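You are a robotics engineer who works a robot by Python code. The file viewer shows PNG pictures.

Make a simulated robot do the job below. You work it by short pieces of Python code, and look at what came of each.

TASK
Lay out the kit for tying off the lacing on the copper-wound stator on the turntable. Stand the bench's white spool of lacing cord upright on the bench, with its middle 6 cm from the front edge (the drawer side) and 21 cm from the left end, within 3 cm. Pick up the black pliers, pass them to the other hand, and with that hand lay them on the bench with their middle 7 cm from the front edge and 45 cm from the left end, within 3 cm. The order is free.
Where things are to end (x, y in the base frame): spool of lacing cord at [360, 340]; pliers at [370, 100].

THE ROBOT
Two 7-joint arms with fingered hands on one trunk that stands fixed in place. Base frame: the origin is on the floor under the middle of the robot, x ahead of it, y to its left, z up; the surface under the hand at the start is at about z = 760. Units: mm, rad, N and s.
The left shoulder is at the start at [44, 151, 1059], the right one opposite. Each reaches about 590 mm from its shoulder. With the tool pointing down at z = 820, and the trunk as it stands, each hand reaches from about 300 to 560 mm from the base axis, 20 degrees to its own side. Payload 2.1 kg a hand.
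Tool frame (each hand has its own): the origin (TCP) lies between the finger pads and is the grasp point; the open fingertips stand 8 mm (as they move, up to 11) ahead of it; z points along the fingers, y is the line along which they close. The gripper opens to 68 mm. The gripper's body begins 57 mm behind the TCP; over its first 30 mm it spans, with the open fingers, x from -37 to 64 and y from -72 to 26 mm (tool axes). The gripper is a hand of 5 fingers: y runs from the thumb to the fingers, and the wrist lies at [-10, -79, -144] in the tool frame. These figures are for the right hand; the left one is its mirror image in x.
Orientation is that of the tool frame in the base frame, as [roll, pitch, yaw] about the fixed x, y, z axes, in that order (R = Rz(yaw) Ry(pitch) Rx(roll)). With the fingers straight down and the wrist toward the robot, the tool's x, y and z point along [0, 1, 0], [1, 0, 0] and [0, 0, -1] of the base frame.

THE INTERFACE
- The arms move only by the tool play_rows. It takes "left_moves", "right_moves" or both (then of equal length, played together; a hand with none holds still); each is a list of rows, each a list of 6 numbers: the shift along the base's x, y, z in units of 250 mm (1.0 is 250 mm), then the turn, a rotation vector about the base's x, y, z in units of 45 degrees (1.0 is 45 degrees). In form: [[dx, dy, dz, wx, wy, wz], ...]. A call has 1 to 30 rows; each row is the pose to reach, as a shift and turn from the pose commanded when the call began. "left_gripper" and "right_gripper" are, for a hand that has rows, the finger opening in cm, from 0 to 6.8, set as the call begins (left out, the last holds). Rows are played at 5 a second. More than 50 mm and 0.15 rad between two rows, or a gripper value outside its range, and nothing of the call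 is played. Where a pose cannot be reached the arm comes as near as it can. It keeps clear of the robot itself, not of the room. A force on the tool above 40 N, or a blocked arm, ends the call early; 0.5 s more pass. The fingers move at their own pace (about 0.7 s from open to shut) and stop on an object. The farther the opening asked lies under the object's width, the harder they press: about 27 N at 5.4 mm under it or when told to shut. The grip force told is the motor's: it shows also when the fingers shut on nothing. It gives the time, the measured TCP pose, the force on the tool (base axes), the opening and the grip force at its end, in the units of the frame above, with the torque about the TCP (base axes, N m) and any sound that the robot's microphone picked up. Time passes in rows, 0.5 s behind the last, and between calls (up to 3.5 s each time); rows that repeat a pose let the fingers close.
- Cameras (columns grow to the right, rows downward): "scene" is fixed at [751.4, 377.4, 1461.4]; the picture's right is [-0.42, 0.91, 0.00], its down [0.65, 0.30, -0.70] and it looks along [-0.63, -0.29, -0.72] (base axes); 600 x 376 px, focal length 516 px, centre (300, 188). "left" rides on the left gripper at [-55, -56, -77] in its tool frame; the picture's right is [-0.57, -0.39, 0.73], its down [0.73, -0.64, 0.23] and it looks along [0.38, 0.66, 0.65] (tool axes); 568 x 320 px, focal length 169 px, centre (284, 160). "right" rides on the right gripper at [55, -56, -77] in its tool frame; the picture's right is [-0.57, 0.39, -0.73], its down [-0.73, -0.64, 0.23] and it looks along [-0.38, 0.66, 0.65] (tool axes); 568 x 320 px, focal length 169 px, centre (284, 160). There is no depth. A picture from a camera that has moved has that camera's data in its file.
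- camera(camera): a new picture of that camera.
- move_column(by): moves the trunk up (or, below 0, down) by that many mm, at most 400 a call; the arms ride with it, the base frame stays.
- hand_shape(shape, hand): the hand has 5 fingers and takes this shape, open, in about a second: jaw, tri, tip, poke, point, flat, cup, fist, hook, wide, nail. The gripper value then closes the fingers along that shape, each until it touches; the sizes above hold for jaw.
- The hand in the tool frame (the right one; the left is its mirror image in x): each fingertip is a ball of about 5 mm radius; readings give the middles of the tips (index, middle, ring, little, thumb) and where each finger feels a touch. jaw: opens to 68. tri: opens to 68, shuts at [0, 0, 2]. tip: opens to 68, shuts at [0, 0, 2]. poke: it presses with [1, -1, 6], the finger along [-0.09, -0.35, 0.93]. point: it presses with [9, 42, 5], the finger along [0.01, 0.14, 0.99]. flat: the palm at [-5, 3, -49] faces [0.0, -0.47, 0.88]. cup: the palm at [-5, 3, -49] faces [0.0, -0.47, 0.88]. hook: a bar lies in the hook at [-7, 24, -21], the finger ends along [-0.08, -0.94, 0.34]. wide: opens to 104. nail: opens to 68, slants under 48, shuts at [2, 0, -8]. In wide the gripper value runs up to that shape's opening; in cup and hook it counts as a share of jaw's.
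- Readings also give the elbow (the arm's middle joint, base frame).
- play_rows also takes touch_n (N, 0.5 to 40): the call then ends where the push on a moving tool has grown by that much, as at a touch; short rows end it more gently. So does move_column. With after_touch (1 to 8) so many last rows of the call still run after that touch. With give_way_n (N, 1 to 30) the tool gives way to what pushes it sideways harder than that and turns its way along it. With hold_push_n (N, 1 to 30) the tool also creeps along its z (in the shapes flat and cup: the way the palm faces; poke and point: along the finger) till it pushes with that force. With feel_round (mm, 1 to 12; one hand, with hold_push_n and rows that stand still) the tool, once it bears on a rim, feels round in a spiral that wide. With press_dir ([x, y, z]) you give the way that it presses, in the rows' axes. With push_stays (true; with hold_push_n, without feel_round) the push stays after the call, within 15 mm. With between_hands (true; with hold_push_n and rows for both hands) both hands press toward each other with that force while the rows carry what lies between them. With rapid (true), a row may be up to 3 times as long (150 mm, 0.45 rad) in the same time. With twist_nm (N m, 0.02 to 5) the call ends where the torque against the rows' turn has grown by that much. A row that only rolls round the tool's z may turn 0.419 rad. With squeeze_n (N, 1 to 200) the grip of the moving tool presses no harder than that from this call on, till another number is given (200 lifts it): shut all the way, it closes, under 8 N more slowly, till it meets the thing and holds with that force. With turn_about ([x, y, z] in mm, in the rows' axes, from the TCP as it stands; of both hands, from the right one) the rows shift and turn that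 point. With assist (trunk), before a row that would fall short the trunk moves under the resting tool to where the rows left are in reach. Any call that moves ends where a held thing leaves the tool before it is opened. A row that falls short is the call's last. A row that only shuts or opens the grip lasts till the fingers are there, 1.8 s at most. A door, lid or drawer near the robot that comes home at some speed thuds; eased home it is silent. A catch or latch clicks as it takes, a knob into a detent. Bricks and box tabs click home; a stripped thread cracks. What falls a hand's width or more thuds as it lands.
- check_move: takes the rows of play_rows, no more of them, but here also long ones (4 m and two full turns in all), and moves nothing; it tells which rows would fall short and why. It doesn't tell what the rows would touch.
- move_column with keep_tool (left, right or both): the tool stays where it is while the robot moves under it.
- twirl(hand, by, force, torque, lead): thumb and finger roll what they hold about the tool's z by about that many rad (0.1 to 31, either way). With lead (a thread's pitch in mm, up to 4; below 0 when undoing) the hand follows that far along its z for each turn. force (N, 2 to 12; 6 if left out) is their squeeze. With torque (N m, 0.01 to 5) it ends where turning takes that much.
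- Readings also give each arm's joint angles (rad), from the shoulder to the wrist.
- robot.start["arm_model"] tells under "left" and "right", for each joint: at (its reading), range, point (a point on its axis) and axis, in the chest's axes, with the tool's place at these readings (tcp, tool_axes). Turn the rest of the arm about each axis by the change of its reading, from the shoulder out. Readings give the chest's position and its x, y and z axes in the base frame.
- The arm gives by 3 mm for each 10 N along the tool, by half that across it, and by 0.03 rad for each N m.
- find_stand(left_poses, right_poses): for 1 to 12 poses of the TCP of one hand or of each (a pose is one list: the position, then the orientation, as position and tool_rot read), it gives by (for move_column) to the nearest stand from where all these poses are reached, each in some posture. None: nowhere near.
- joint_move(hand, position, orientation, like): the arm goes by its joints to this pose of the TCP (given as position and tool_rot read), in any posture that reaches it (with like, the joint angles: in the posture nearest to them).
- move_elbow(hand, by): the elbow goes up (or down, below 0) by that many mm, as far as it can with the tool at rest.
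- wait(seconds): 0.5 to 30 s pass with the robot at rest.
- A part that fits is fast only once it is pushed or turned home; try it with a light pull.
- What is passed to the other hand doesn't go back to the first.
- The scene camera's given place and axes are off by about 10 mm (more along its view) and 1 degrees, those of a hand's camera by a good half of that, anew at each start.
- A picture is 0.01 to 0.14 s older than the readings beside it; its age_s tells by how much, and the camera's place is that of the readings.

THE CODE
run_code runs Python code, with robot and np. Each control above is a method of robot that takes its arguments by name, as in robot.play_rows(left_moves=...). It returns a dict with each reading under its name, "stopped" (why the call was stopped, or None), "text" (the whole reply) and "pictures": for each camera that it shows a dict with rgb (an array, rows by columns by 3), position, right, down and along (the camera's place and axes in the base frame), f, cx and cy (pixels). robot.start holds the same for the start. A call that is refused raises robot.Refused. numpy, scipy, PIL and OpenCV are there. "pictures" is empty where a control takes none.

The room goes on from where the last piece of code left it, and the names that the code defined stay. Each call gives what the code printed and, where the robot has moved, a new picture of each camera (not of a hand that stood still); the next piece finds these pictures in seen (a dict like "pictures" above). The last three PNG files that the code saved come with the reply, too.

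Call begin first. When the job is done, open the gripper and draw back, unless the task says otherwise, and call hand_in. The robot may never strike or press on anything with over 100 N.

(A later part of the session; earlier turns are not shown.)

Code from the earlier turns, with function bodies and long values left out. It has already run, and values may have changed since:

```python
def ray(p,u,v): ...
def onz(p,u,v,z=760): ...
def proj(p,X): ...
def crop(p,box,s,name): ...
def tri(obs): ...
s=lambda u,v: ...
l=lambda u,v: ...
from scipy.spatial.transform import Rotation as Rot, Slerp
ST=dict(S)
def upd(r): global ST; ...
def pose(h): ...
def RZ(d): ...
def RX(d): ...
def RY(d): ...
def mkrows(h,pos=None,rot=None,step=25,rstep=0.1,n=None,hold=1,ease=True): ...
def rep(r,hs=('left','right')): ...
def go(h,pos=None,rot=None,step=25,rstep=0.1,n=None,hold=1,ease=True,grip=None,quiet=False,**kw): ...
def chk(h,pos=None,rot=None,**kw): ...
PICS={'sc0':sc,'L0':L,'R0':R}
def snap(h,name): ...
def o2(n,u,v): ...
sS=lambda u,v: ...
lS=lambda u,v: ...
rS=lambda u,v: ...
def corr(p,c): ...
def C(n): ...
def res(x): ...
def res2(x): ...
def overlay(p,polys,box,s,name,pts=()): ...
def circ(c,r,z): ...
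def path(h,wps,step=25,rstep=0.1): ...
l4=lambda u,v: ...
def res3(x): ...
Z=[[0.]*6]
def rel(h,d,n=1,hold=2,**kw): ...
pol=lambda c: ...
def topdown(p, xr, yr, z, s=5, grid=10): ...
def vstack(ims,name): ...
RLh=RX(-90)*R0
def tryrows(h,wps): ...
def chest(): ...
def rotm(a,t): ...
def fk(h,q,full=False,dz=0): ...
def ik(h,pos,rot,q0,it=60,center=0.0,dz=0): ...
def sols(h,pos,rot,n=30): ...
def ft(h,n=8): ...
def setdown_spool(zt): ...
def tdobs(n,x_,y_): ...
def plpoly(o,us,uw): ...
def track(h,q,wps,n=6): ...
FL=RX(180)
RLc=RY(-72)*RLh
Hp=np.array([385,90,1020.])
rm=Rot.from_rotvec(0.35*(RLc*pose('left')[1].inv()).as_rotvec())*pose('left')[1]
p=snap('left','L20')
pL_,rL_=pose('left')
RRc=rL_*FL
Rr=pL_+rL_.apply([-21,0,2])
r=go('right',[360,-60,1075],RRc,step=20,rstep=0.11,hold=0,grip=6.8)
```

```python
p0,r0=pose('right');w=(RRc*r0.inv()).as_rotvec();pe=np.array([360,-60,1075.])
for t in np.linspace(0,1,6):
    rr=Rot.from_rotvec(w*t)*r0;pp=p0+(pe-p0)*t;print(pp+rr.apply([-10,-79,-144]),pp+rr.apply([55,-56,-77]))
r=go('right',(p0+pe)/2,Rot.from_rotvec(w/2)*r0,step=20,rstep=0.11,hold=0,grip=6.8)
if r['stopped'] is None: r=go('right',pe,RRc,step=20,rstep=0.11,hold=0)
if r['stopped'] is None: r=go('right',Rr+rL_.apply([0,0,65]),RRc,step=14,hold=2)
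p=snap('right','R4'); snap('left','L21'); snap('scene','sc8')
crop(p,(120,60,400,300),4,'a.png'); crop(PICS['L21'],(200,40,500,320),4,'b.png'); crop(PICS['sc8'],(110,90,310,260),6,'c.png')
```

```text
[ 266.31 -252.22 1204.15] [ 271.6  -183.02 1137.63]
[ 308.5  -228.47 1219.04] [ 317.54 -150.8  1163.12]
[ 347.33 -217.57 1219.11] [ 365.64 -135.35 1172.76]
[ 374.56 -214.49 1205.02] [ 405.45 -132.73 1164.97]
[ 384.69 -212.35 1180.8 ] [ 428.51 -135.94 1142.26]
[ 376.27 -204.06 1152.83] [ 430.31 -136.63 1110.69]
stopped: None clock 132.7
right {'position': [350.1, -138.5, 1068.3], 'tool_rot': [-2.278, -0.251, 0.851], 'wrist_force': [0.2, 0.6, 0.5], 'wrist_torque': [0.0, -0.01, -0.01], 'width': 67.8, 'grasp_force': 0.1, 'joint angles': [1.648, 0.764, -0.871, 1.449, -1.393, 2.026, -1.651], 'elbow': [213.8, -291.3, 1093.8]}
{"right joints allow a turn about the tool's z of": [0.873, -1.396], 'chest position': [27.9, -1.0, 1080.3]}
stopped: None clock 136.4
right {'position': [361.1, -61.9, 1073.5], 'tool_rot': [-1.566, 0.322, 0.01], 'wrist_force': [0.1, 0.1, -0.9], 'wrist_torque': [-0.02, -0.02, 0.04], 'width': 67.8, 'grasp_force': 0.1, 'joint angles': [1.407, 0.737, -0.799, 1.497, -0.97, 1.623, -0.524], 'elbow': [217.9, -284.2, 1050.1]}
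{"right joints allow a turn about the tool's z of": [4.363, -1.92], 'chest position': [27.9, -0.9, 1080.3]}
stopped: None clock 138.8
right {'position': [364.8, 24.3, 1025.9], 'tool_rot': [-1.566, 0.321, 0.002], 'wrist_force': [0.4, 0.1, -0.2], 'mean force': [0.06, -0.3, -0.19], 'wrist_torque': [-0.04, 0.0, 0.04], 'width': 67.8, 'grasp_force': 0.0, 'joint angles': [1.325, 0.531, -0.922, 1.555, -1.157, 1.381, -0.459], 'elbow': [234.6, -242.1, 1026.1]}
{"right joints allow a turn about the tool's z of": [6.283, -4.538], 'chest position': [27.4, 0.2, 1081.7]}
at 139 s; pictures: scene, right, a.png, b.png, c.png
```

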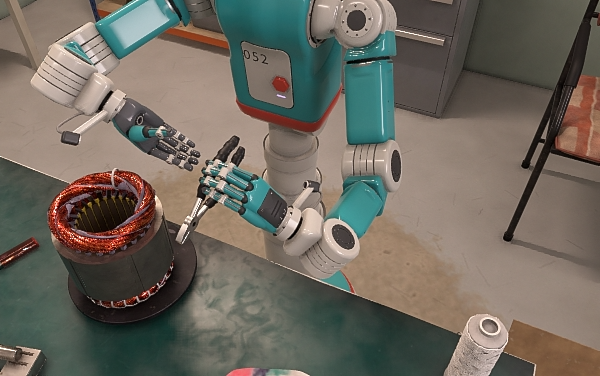

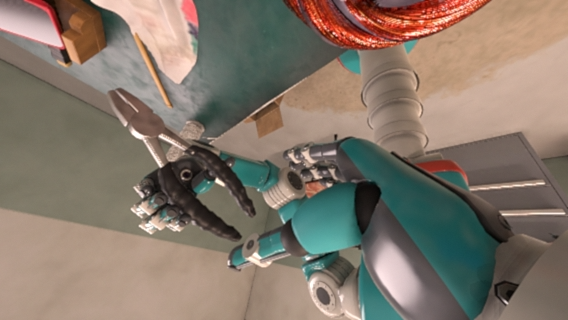

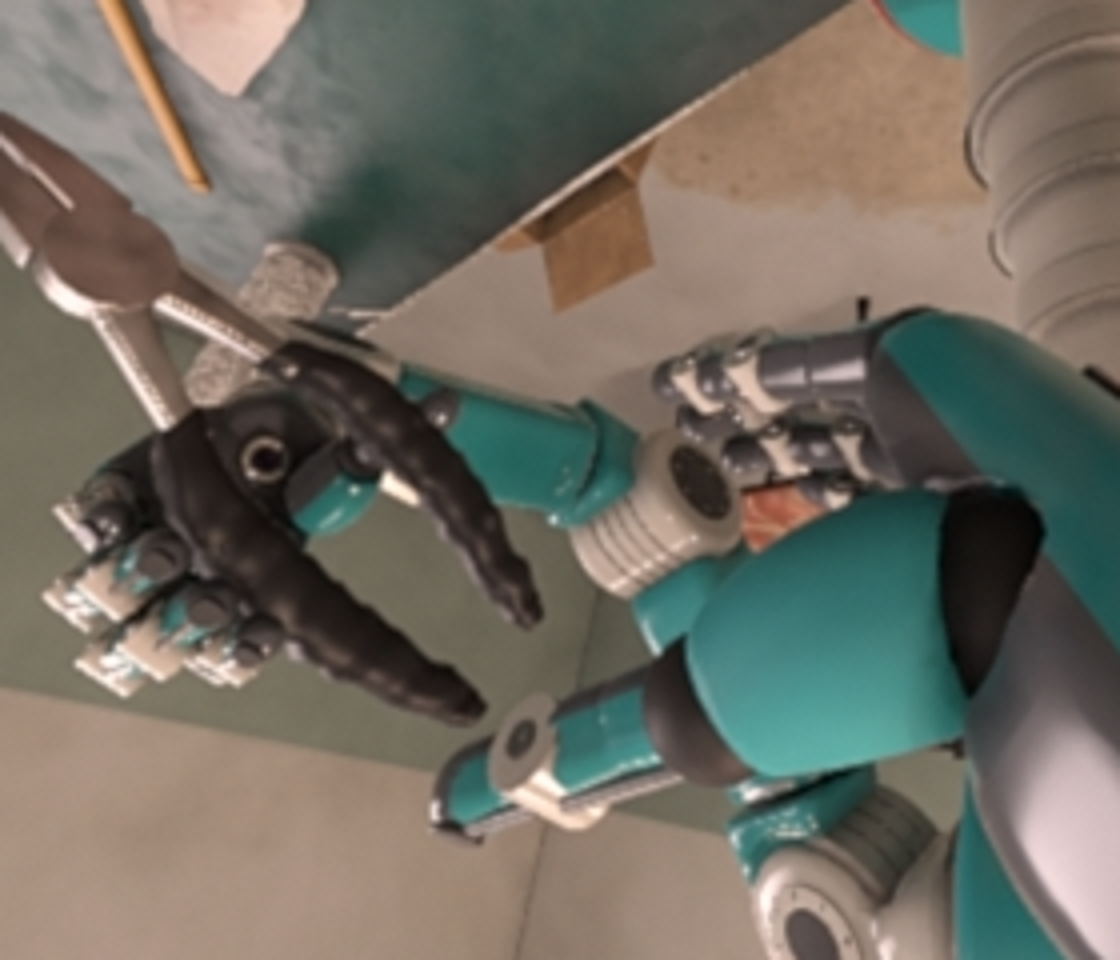

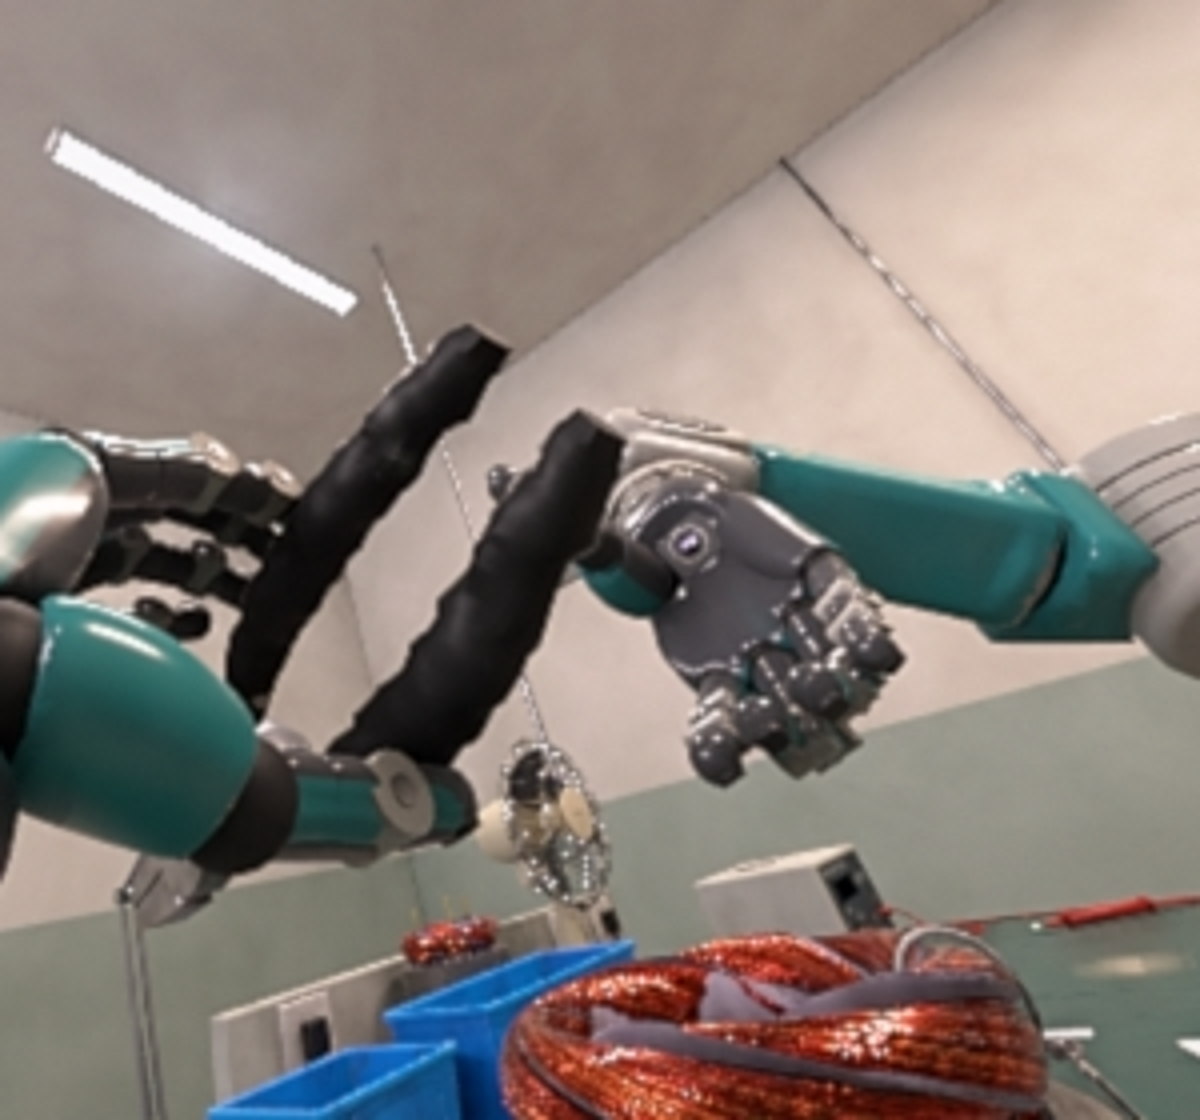

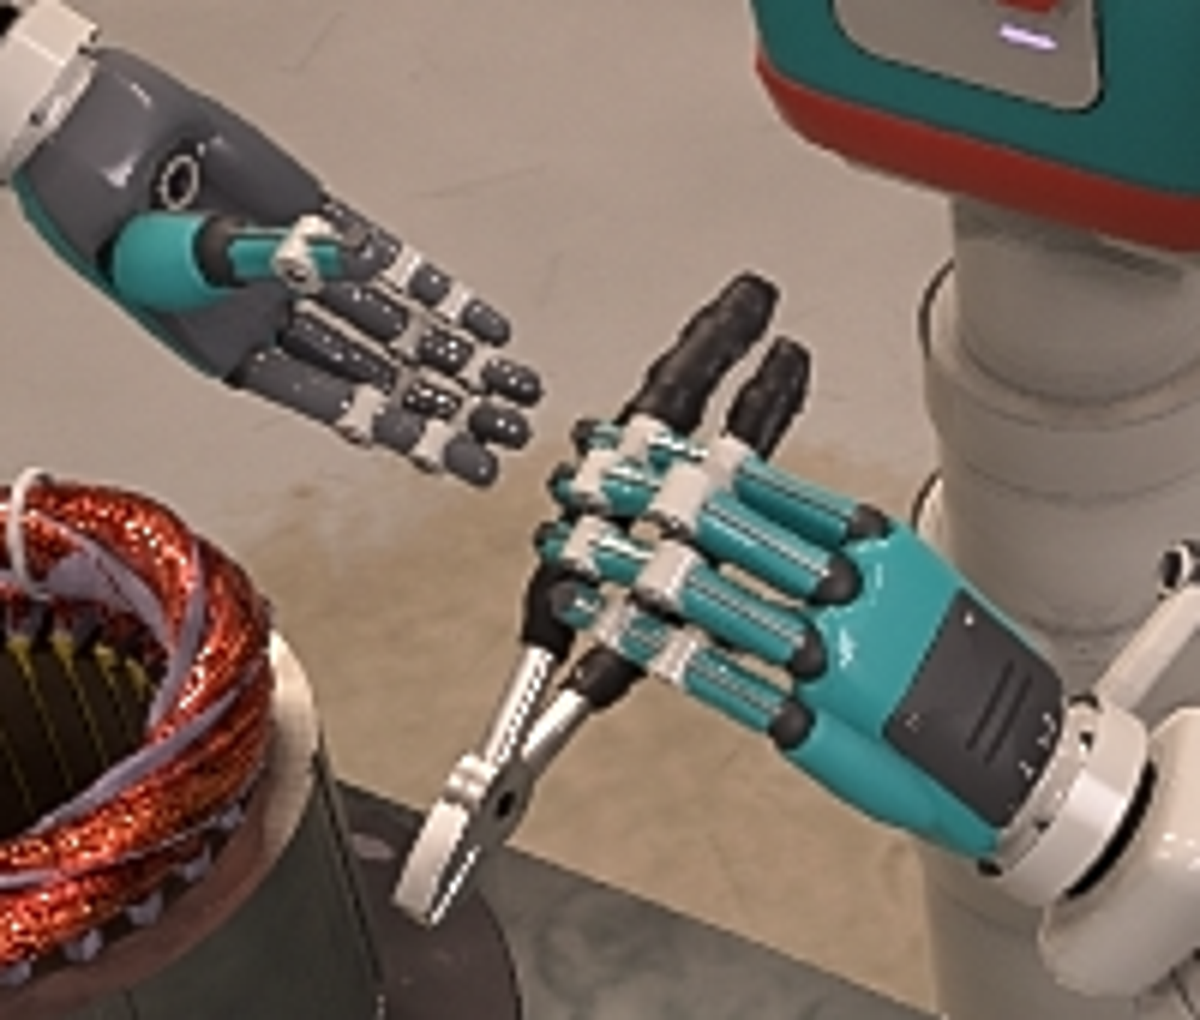

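```python
pL_,rL_=pose('left');pR_,rR_=pose('right')
toL=lambda X:rL_.inv().apply(X-pL_)
cl,cr,cs_=C('L21'),C('R4'),C('sc8')
A_=lambda u,v:(cl,200+u/4,40+v/4);B_=lambda u,v:(cr,120+u/4,60+v/4);D_=lambda u,v:(cs_,110+u/6,90+v/6)
for n,o in dict(up=[A_(492,343),B_(474,712),D_(760,282)],lo=[A_(603,427),B_(529,621),D_(793,346)],nose=[(cr,112.5,91.5),D_(413,910),A_(155,915)],
   sh_up=[B_(177,423),D_(538,650)],sh_lo=[B_(275,352),D_(580,698)]).items():
    X,e=tri(o);print(n,toL(X),e,'| no scene',toL(tri([k for k in o if k[0] is not cs_])[0]) if len(o)>2 else '')
print(ST['left_fingertips'],ST['left_touch'])
for i,uv in enumerate([(258,637),(208,605),(160,555),(113,522)]): print('L tip in R cam',(proj(cr,pL_+rL_.apply(ST['left_fingertips'][i]))-[120,60])*4,uv)
for i,uv in enumerate([(716,758),(762,722),(815,686),(878,650)]): print('R tip in L cam',(proj(cl,pR_+rR_.apply(ST['right_fingertips'][i]))-[200,40])*4,uv)
```

```text
up [-54.7   13.47  -1.86] [1.4, 1.4, 0.8] | no scene [-55.04  12.3   -3.76]
lo [-55.76 -11.95  -2.18] [1.0, 1.1, 0.4] | no scene [-56.12 -13.02  -4.09]
nose [88.95 -6.01  7.56] [0.5, 1.3, 1.1] | no scene [89.62 -6.42  6.86]
sh_up [33.97  7.69  5.  ] [0.2, 0.2] | no scene 
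sh_lo [ 32.89 -15.74   3.97] [0.4, 0.4] | no scene 
[[-4.6, 29.3, 2.2], [6.2, 29.4, 1.7], [17.8, 26.0, -0.2], [28.3, 24.9, -8.0], [0.3, -32.3, 1.6]] [[-4.3, 27.6, 1.8], [7.0, 26.3, 2.7], [18.5, 23.9, -0.5], None, [-0.1, -30.1, -2.0]]
L tip in R cam [249.46 651.16] (258, 637)
L tip in R cam [200.24 616.72] (208, 605)
L tip in R cam [159.44 561.97] (160, 555)
L tip in R cam [105.63 524.48] (113, 522)
R tip in L cam [714.33 758.4 ] (716, 758)
R tip in L cam [767.08 728.66] (762, 722)
R tip in L cam [824.21 695.18] (815, 686)
R tip in L cam [871.91 656.78] (878, 650)
at 139 s; pictures: none, as the robot has not moved
```

```python
xa=np.array([144.5,-6.3,9.5]);xa/=np.linalg.norm(xa)
za=np.cross(xa,[0,1,0]);za/=np.linalg.norm(za);ya=np.cross(za,xa)
Rpl=rL_*Rot.from_matrix(np.array([xa,ya,za]).T)
RRg=Rpl*FL; Pg=pL_+rL_.apply([-21.5,-1.3,1.0]); zr=RRg.apply([0,0,1])
tryrows('right',[(Pg-zr*25,RRg),(Pg,RRg)])
r=go('right',Pg-zr*22,RRg,step=10,hold=2,touch_n=3)
print('in L frame',toL(pose('right')[0]), 'left', pose('left')[0]-pL_)
p=snap('right','R5'); snap('left','L22')
crop(p,(60,60,340,300),4,'a.png'); crop(PICS['L22'],(200,60,460,320),4,'b.png')
```

```text
right every row is in reach
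right fingertips at the last pose, as now bent (base frame): [[354.0, 92.0, 989.0], [343.0, 94.0, 992.0], [333.0, 92.0, 996.0], [324.0, 79.0, 1002.0], [377.0, 91.0, 1063.0]]
stopped: None clock 141.9
right {'position': [361.7, 67.4, 1028.4], 'tool_rot': [-1.586, 0.36, -0.057], 'wrist_force': [0.9, 1.2, 0.0], 'mean force': [0.18, -0.36, 0.19], 'wrist_torque': [0.04, -0.01, -0.01], 'width': 67.8, 'grasp_force': 0.0, 'joint angles': [1.368, 0.405, -0.986, 1.548, -1.239, 1.288, -0.293], 'elbow': [245.0, -217.4, 1028.9]}
{"right joints allow a turn about the tool's z of": [6.283, -4.538], 'chest position': [27.4, 0.5, 1081.7]}
in L frame [-24.68   0.41  24.19] left [ 0.   0.2 -0.1]
at 142 s; pictures: scene, right, a.png, b.png
```

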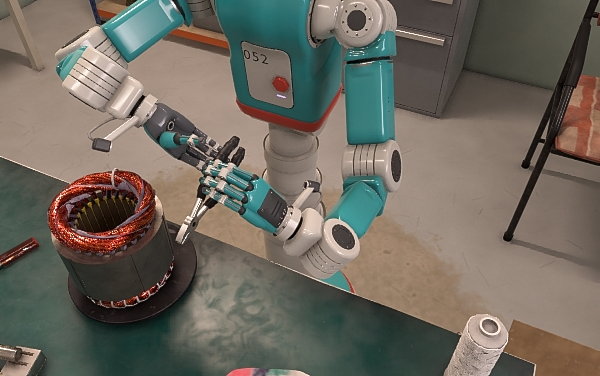

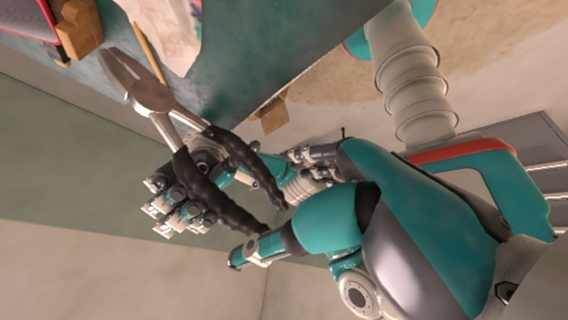

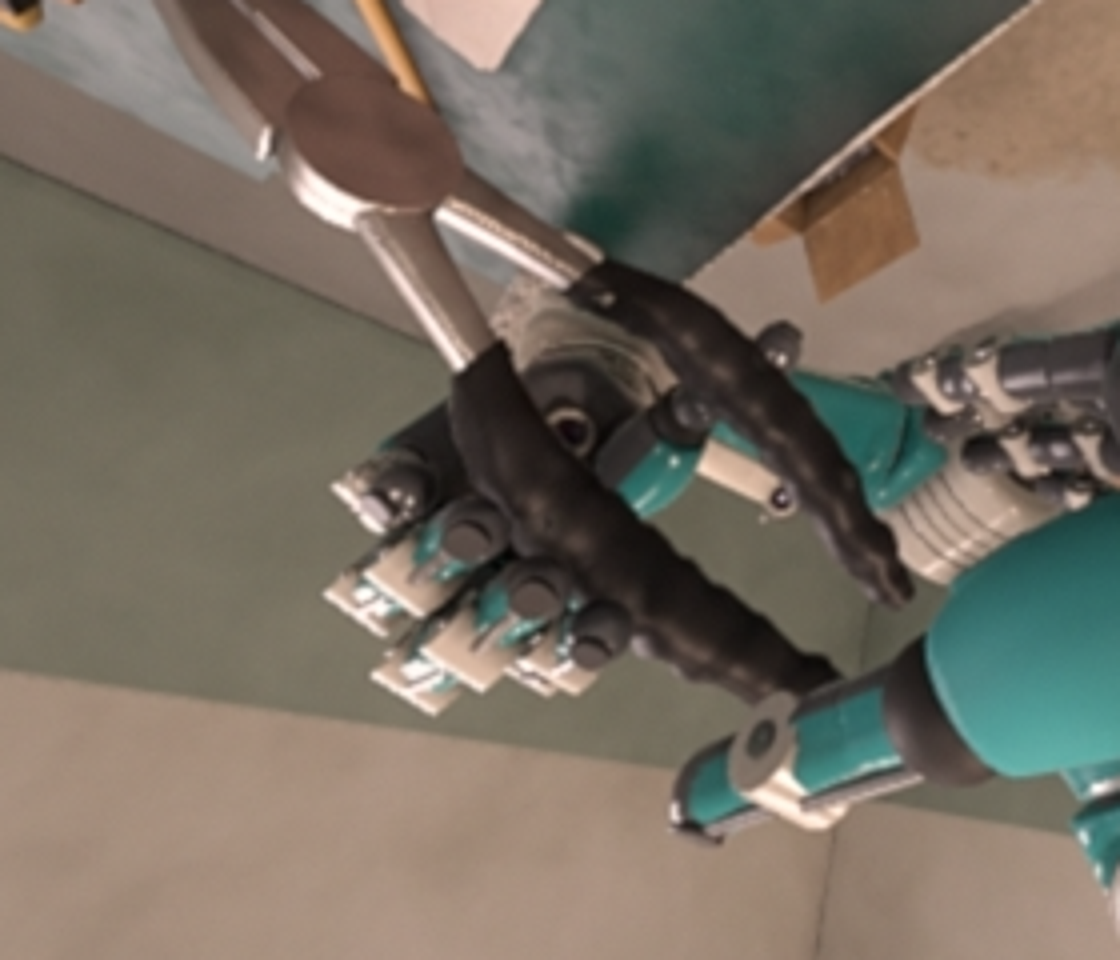

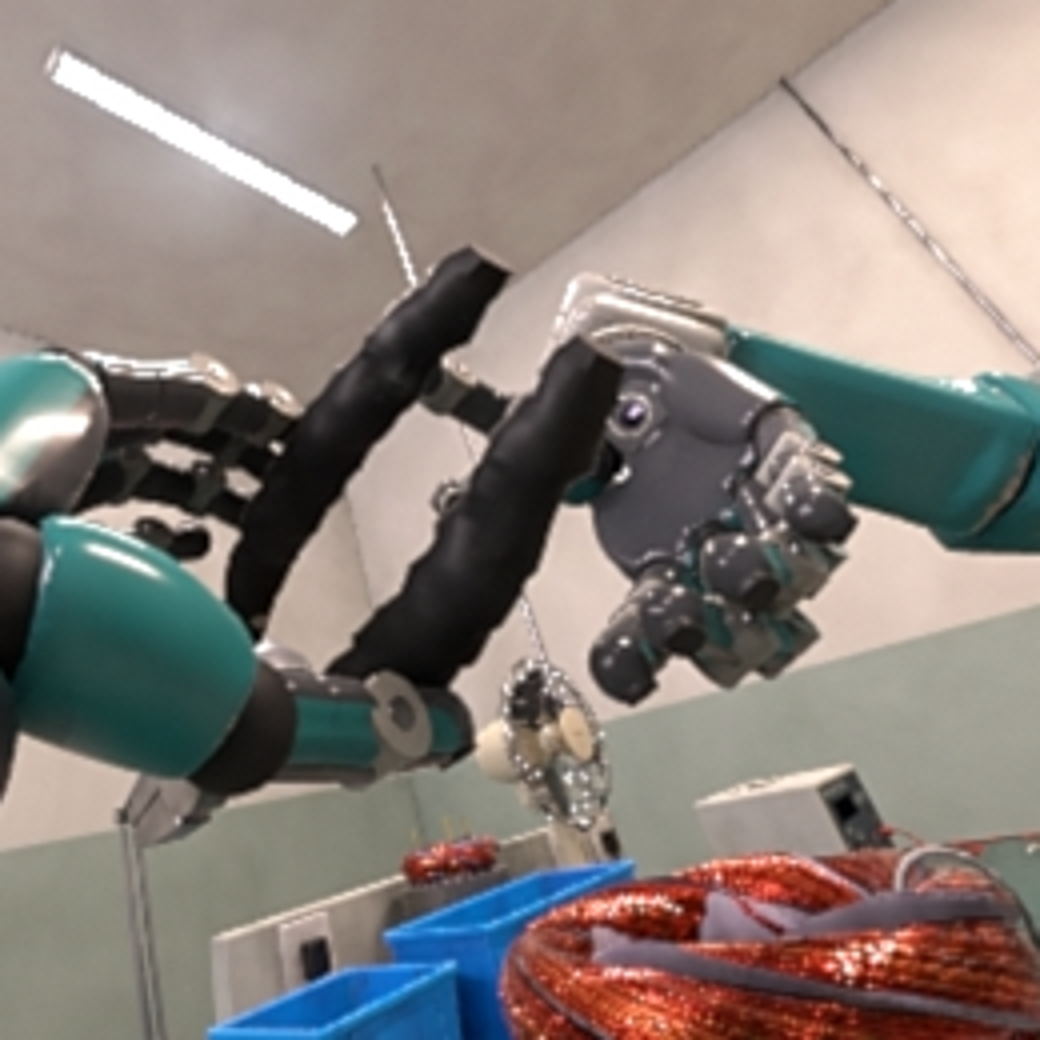

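```python
r=go('right',Pg+rL_.apply([-0.5,0.5,0.3]),None,step=4,hold=2,touch_n=3)
pL_,rL_=pose('left');print('in L frame',toL(pose('right')[0]), r.get('left_touch'),r.get('left_mean force'))
p=snap('right','R6'); snap('left','L23');snap('scene','sc9')
crop(p,(60,60,340,300),4,'a.png'); crop(PICS['L23'],(200,60,460,320),4,'b.png'); crop(PICS['sc9'],(150,110,270,250),7,'c.png')
```

```text
stopped: None clock 144.2
right {'position': [364.5, 90.9, 1024.7], 'tool_rot': [-1.587, 0.359, -0.059], 'wrist_force': [-0.6, 0.3, 1.0], 'mean force': [-0.1, -0.26, 0.31], 'wrist_torque': [-0.01, -0.01, -0.02], 'width': 67.8, 'grasp_force': 0.1, 'joint angles': [1.384, 0.325, -1.014, 1.491, -1.272, 1.258, -0.283], 'elbow': [252.7, -200.6, 1031.3]}
{"right joints allow a turn about the tool's z of": [6.283, -1.745], 'chest position': [27.4, 0.6, 1081.7]}
in L frame [-20.76  -1.93   1.22] [[-4.5, 27.3, 0.9], [7.6, 25.9, 2.1], [18.0, 23.8, 0.9], None, [-1.1, -30.2, -0.3]] [-0.13, -0.13, -1.59]
at 144 s; pictures: scene, right, a.png, b.png, c.png
```

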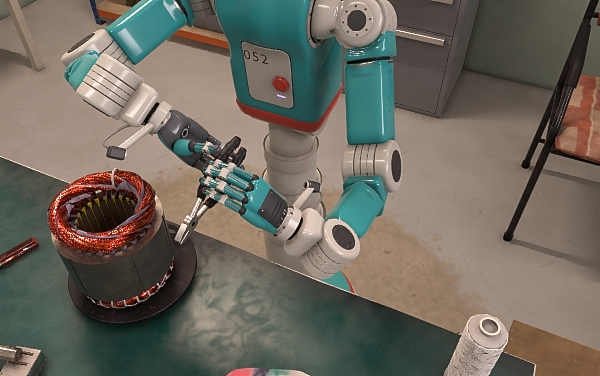

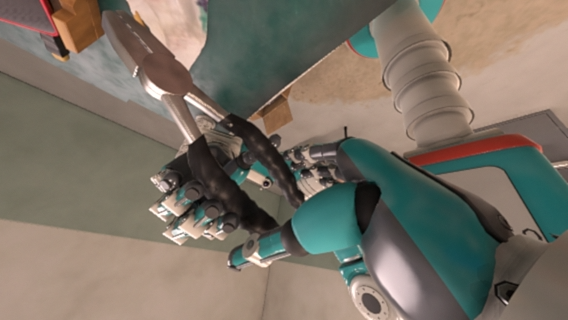

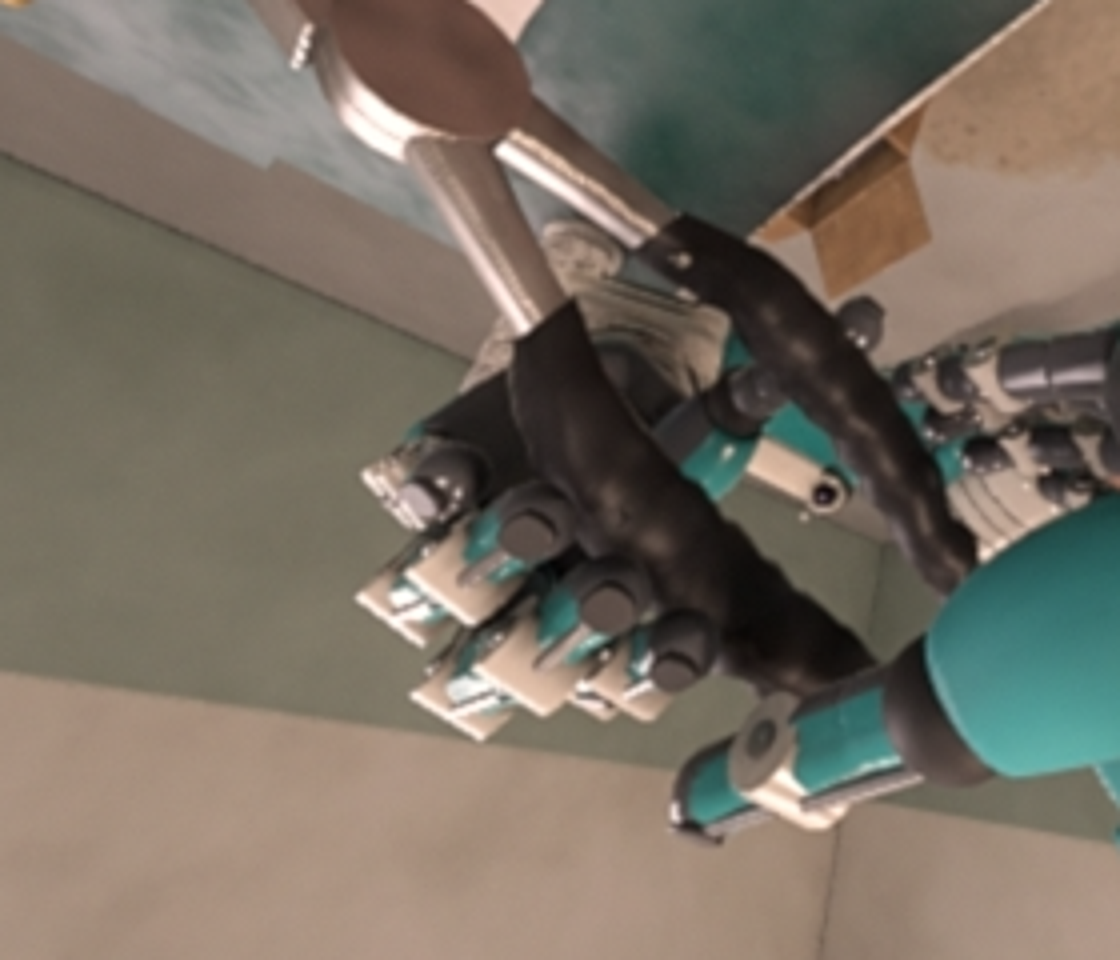

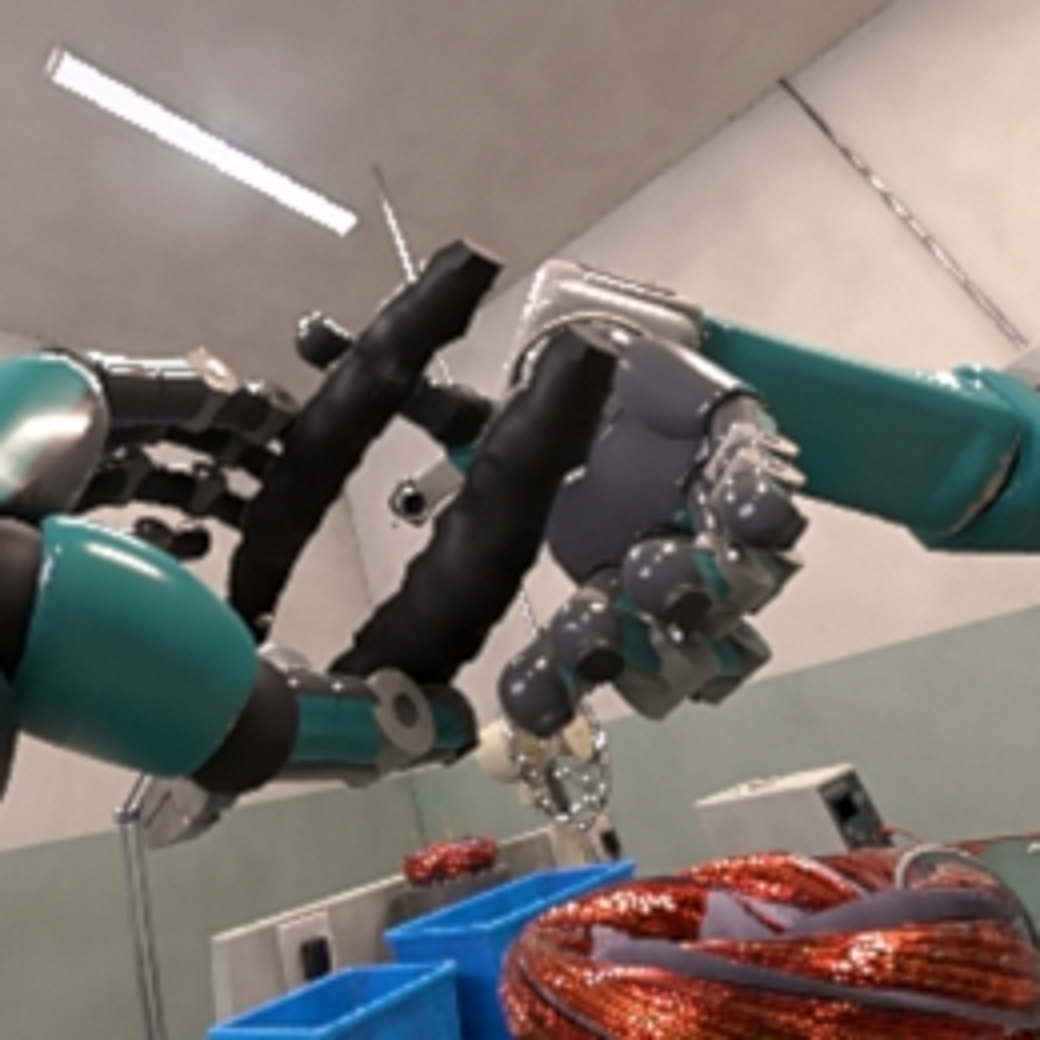

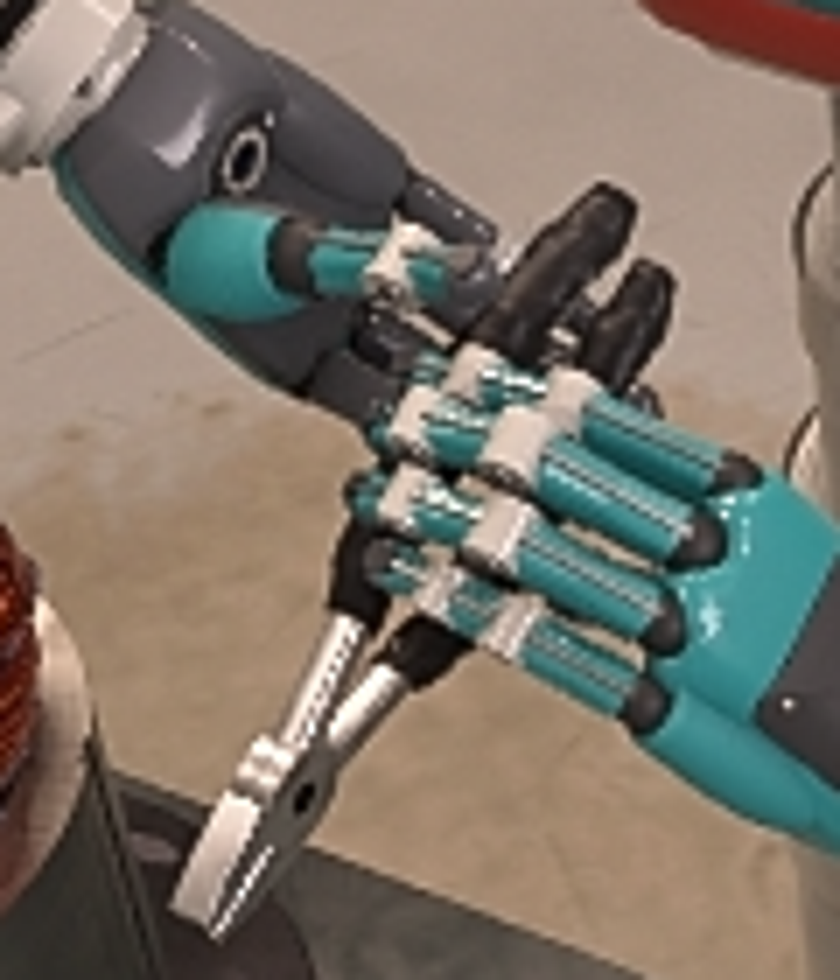

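```python
r=upd(robot.play_rows(right_moves=Z*5,right_gripper=0,squeeze_n=5)); rep(r); print(ST['right_fingertips'],ST['left_fingertips'])
p=snap('right','R7'); snap('left','L24')
crop(p,(60,60,340,300),4,'a.png'); crop(PICS['L24'],(200,60,460,320),4,'b.png')
```

```text
stopped: None clock 145.8
left {'position': [384.8, 92.2, 1020.1], 'tool_rot': [1.572, 0.32, 0.006], 'wrist_force': [0.0, -0.2, -0.3], 'mean force': [0.26, -0.25, -1.84], 'wrist_torque': [0.02, 0.03, 0.03], 'width': 50.0, 'grasp_force': 22.2, 'touch': [[-4.1, 27.3, 1.8], [7.1, 26.6, 2.4], [18.0, 24.1, 0.8], None, [0.8, -30.5, -0.7]], 'joint angles': [0.597, 0.346, -0.068, 1.358, 2.477, -1.232, -1.075], 'elbow': [164.2, 225.4, 908.8]}
right {'position': [364.5, 91.0, 1024.7], 'tool_rot': [-1.586, 0.36, -0.06], 'wrist_force': [-0.3, 0.8, 1.0], 'mean force': [-0.08, -0.18, 0.11], 'wrist_torque': [0.01, -0.04, -0.01], 'width': 50.9, 'grasp_force': 5.0, 'touch': [[4.0, 27.5, 2.9], [-7.0, 26.0, 2.6], [-17.3, 23.5, 0.0], None, [-0.5, -27.4, 0.7]], 'joint angles': [1.384, 0.325, -1.016, 1.491, -1.272, 1.258, -0.283], 'elbow': [252.7, -200.6, 1031.3]}
{"right joints allow a turn about the tool's z of": [6.283, -1.745], 'chest position': [27.4, 0.6, 1081.7]}
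[[4.5, 31.5, 3.2], [-6.2, 29.8, 2.6], [-17.8, 27.3, 0.8], [-27.9, 26.3, -7.2], [0.1, -30.7, 2.5]] [[-3.5, 29.2, 3.3], [6.2, 29.4, 1.7], [19.1, 25.9, 1.2], [28.3, 24.9, -8.0], [-0.1, -32.5, 1.6]]
at 146 s; pictures: scene, right, a.png, b.png
```

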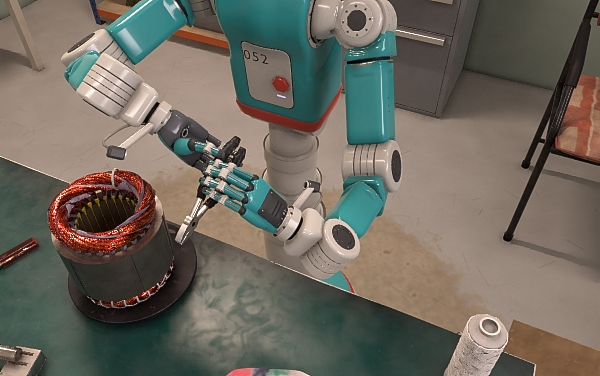

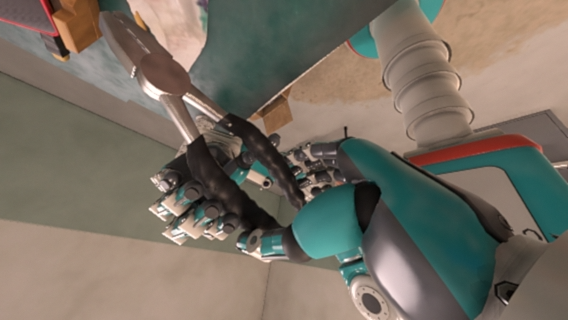

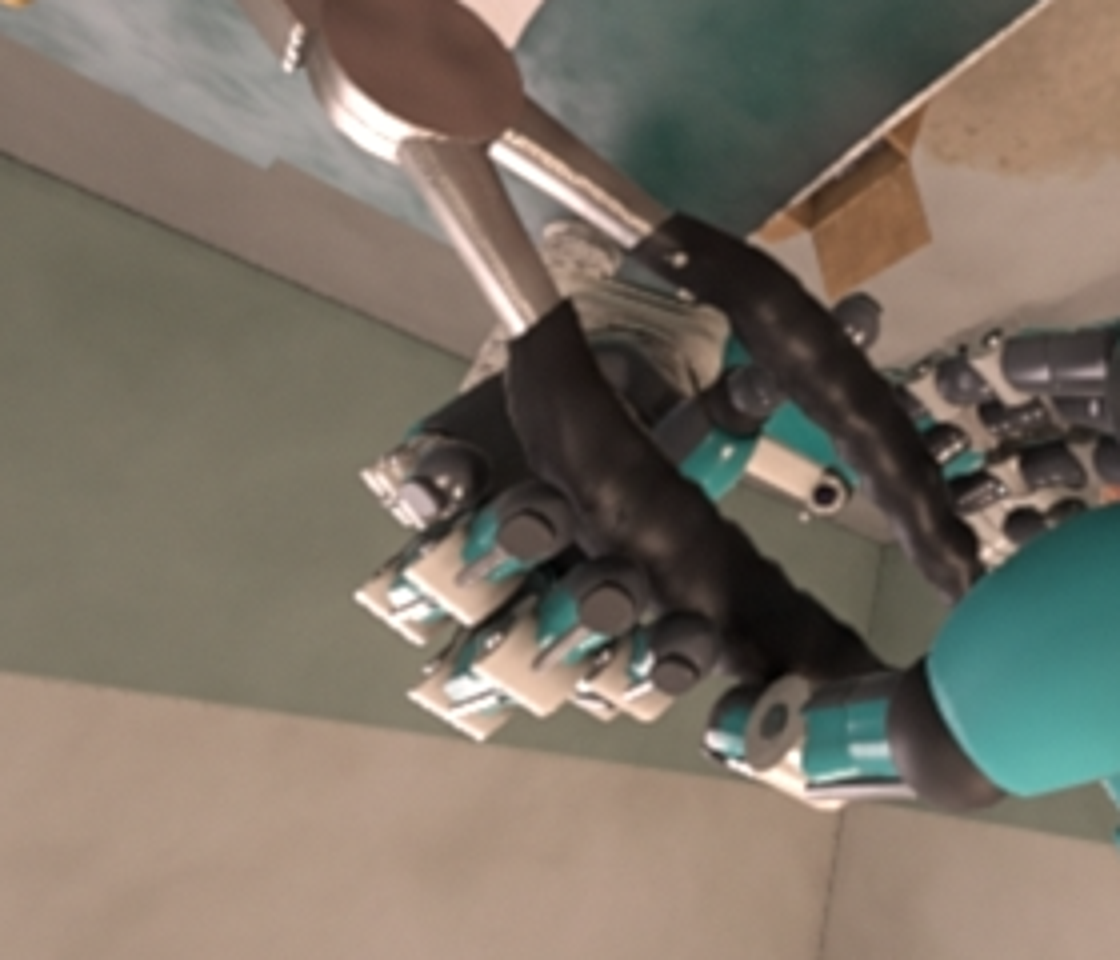

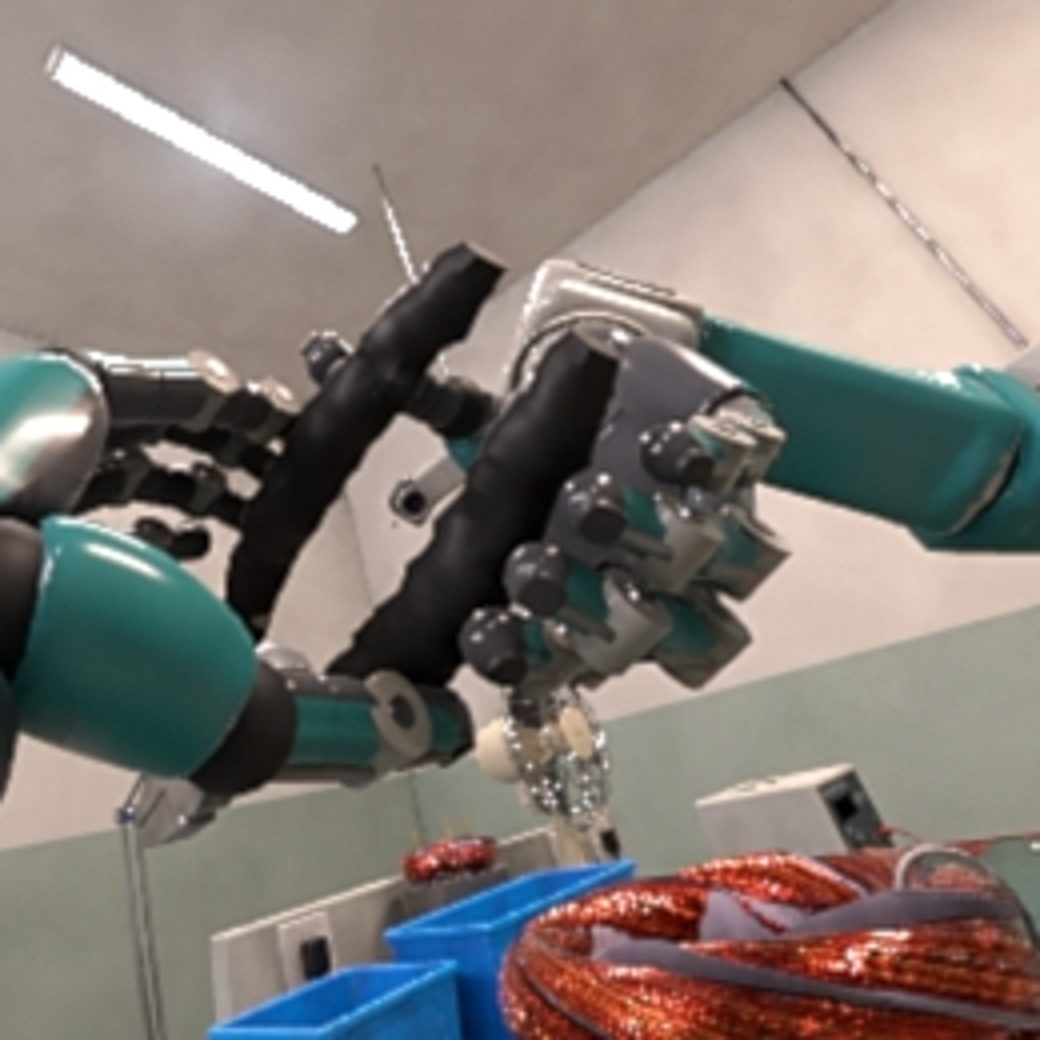

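```python
r=upd(robot.play_rows(right_moves=Z*4,right_gripper=0,squeeze_n=25)); rep(r)
r=upd(robot.play_rows(left_moves=Z*4,left_gripper=0,squeeze_n=4)); rep(r); print(ST['right_fingertips'])
p=snap('right','R8'); crop(p,(60,0,340,300),4,'a.png')
```

```text
stopped: None clock 146.6
left {'position': [384.9, 92.1, 1019.8], 'tool_rot': [1.573, 0.32, 0.008], 'wrist_force': [1.1, 0.1, -2.3], 'mean force': [0.11, -0.36, -1.72], 'wrist_torque': [0.05, 0.07, 0.0], 'width': 50.0, 'grasp_force': 21.8, 'touch': [[-3.9, 27.2, 2.3], [7.2, 26.9, 2.6], [17.7, 23.8, 1.4], None, [1.3, -30.5, -0.8]], 'joint angles': [0.597, 0.346, -0.068, 1.358, 2.477, -1.23, -1.075], 'elbow': [164.2, 225.4, 908.8]}
right {'position': [364.4, 91.2, 1025.0], 'tool_rot': [-1.586, 0.359, -0.06], 'wrist_force': [-0.2, -0.7, 0.6], 'mean force': [0.02, 0.74, 0.43], 'wrist_torque': [-0.02, -0.05, 0.03], 'width': 37.8, 'grasp_force': 24.9, 'touch': [[3.4, 27.5, 3.6], [-6.4, 27.7, 2.2], [-18.1, 24.1, 0.3], None, [-0.1, -25.6, 1.9]], 'joint angles': [1.386, 0.323, -1.016, 1.491, -1.272, 1.258, -0.283], 'elbow': [252.9, -201.0, 1030.5]}
{"right joints allow a turn about the tool's z of": [6.283, -1.745], 'chest position': [27.4, 0.7, 1081.7]}
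stopped: None clock 147.9
left {'position': [384.9, 92.2, 1020.1], 'tool_rot': [1.572, 0.321, 0.006], 'wrist_force': [-0.1, 0.5, -0.4], 'mean force': [0.58, -0.31, -1.9], 'wrist_torque': [0.02, 0.1, 0.0], 'width': 53.5, 'grasp_force': 4.0, 'touch': [[-3.9, 26.7, 2.2], [6.9, 25.5, 3.1], [17.5, 23.2, 1.6], None, [1.2, -31.6, -1.4]], 'joint angles': [0.597, 0.346, -0.068, 1.358, 2.477, -1.23, -1.073], 'elbow': [164.2, 225.4, 908.8]}
right {'position': [364.4, 91.0, 1024.7], 'tool_rot': [-1.586, 0.359, -0.06], 'wrist_force': [-1.2, -0.3, 0.9], 'mean force': [-0.35, 0.38, 0.17], 'wrist_torque': [-0.02, -0.05, -0.01], 'width': 37.4, 'grasp_force': 25.4, 'touch': [[5.5, 29.1, 3.1], [-6.9, 27.3, 2.0], [-18.3, 23.8, -0.2], None, [1.0, -25.6, 2.0]], 'joint angles': [1.384, 0.325, -1.016, 1.491, -1.272, 1.258, -0.283], 'elbow': [250.8, -203.5, 1030.0]}
{"left joints allow a turn about the tool's z of": [0.873, -3.84], 'chest position': [27.4, 0.6, 1081.7]}
[[4.5, 30.4, 2.8], [-6.7, 28.9, 1.7], [-17.8, 27.3, 0.8], [-27.9, 26.3, -7.2], [0.3, -27.5, 2.6]]
at 148 s; pictures: scene, right, left, a.png
```

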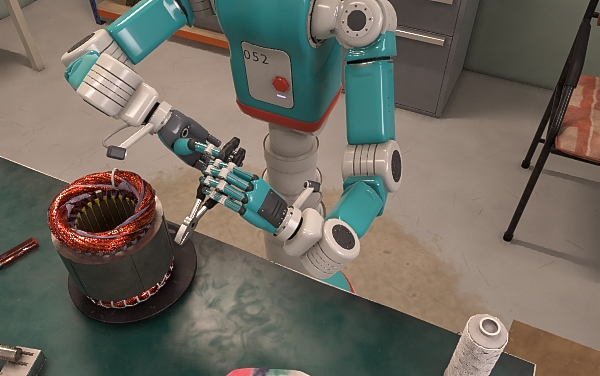

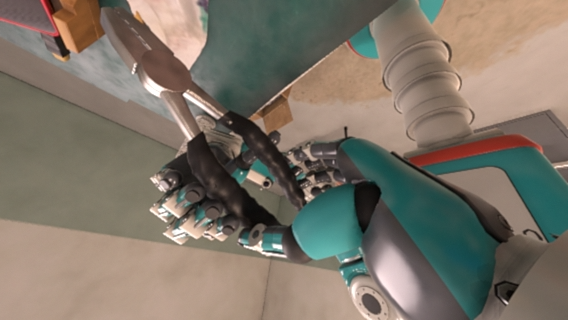

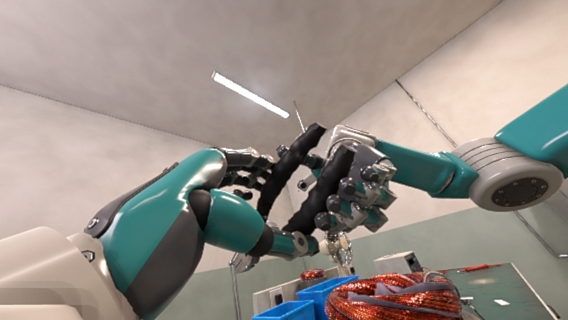

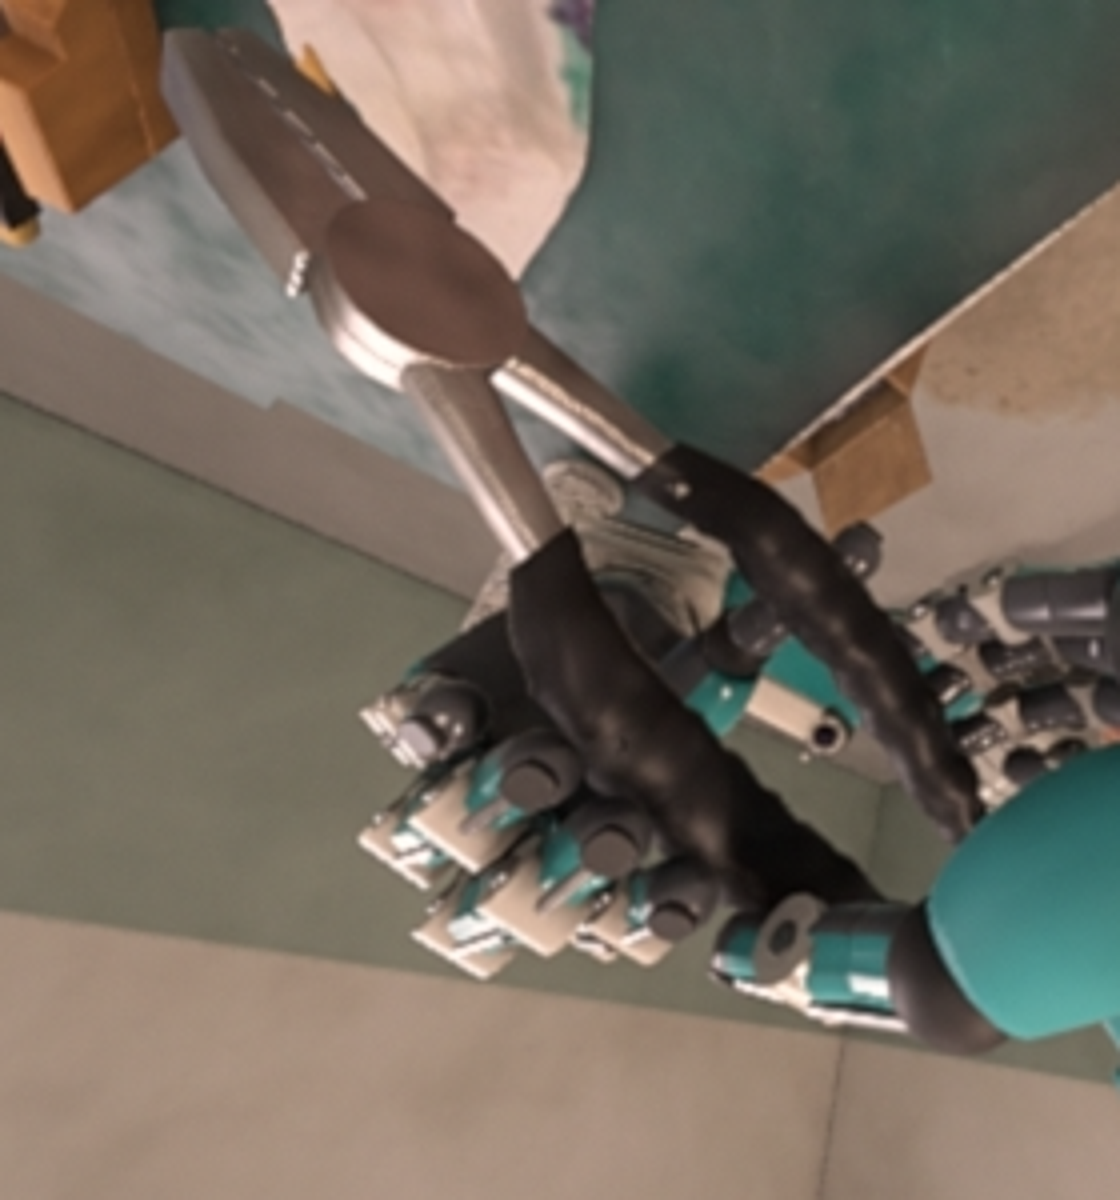

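```python
r=upd(robot.play_rows(left_moves=Z*5,left_gripper=6.8)); rep(r); print(ST['right_fingertips'],ST['left_fingertips'])
p=snap('right','R9'); crop(p,(60,0,340,300),4,'a.png')
```

```text
stopped: None clock 153.8
left {'position': [384.8, 92.3, 1020.3], 'tool_rot': [1.572, 0.319, 0.007], 'wrist_force': [0.0, 0.2, -1.4], 'mean force': [0.08, -0.08, -0.1], 'wrist_torque': [-0.01, 0.0, 0.02], 'width': 61.5, 'grasp_force': 0.1, 'joint angles': [0.599, 0.346, -0.066, 1.358, 2.477, -1.232, -1.075], 'elbow': [164.2, 225.4, 908.8]}
right {'position': [364.5, 91.0, 1024.5], 'tool_rot': [-1.587, 0.361, -0.059], 'wrist_force': [0.4, 0.0, -0.4], 'mean force': [-0.07, -0.03, 0.06], 'wrist_torque': [-0.01, 0.04, 0.01], 'width': 36.7, 'grasp_force': 25.1, 'touch': [[4.9, 29.0, 2.9], [-7.2, 27.3, 3.4], [-16.6, 24.1, -0.1], None, [0.6, -26.4, 1.0]], 'joint angles': [1.384, 0.325, -1.014, 1.489, -1.271, 1.258, -0.283], 'elbow': [250.8, -203.5, 1030.0]}
{"left joints allow a turn about the tool's z of": [0.873, -3.84], 'chest position': [27.4, 0.7, 1081.7]}
[[4.8, 31.1, 2.3], [-7.7, 29.8, 3.2], [-17.8, 27.3, 0.8], [-27.9, 26.3, -7.2], [0.5, -27.4, 1.9]] [[-4.1, 38.6, 2.3], [6.5, 39.0, 3.3], [17.7, 38.3, -0.3], [29.1, 38.0, -13.8], [-0.1, -38.7, 1.2]]
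at 154 s; pictures: scene, left, a.png
```

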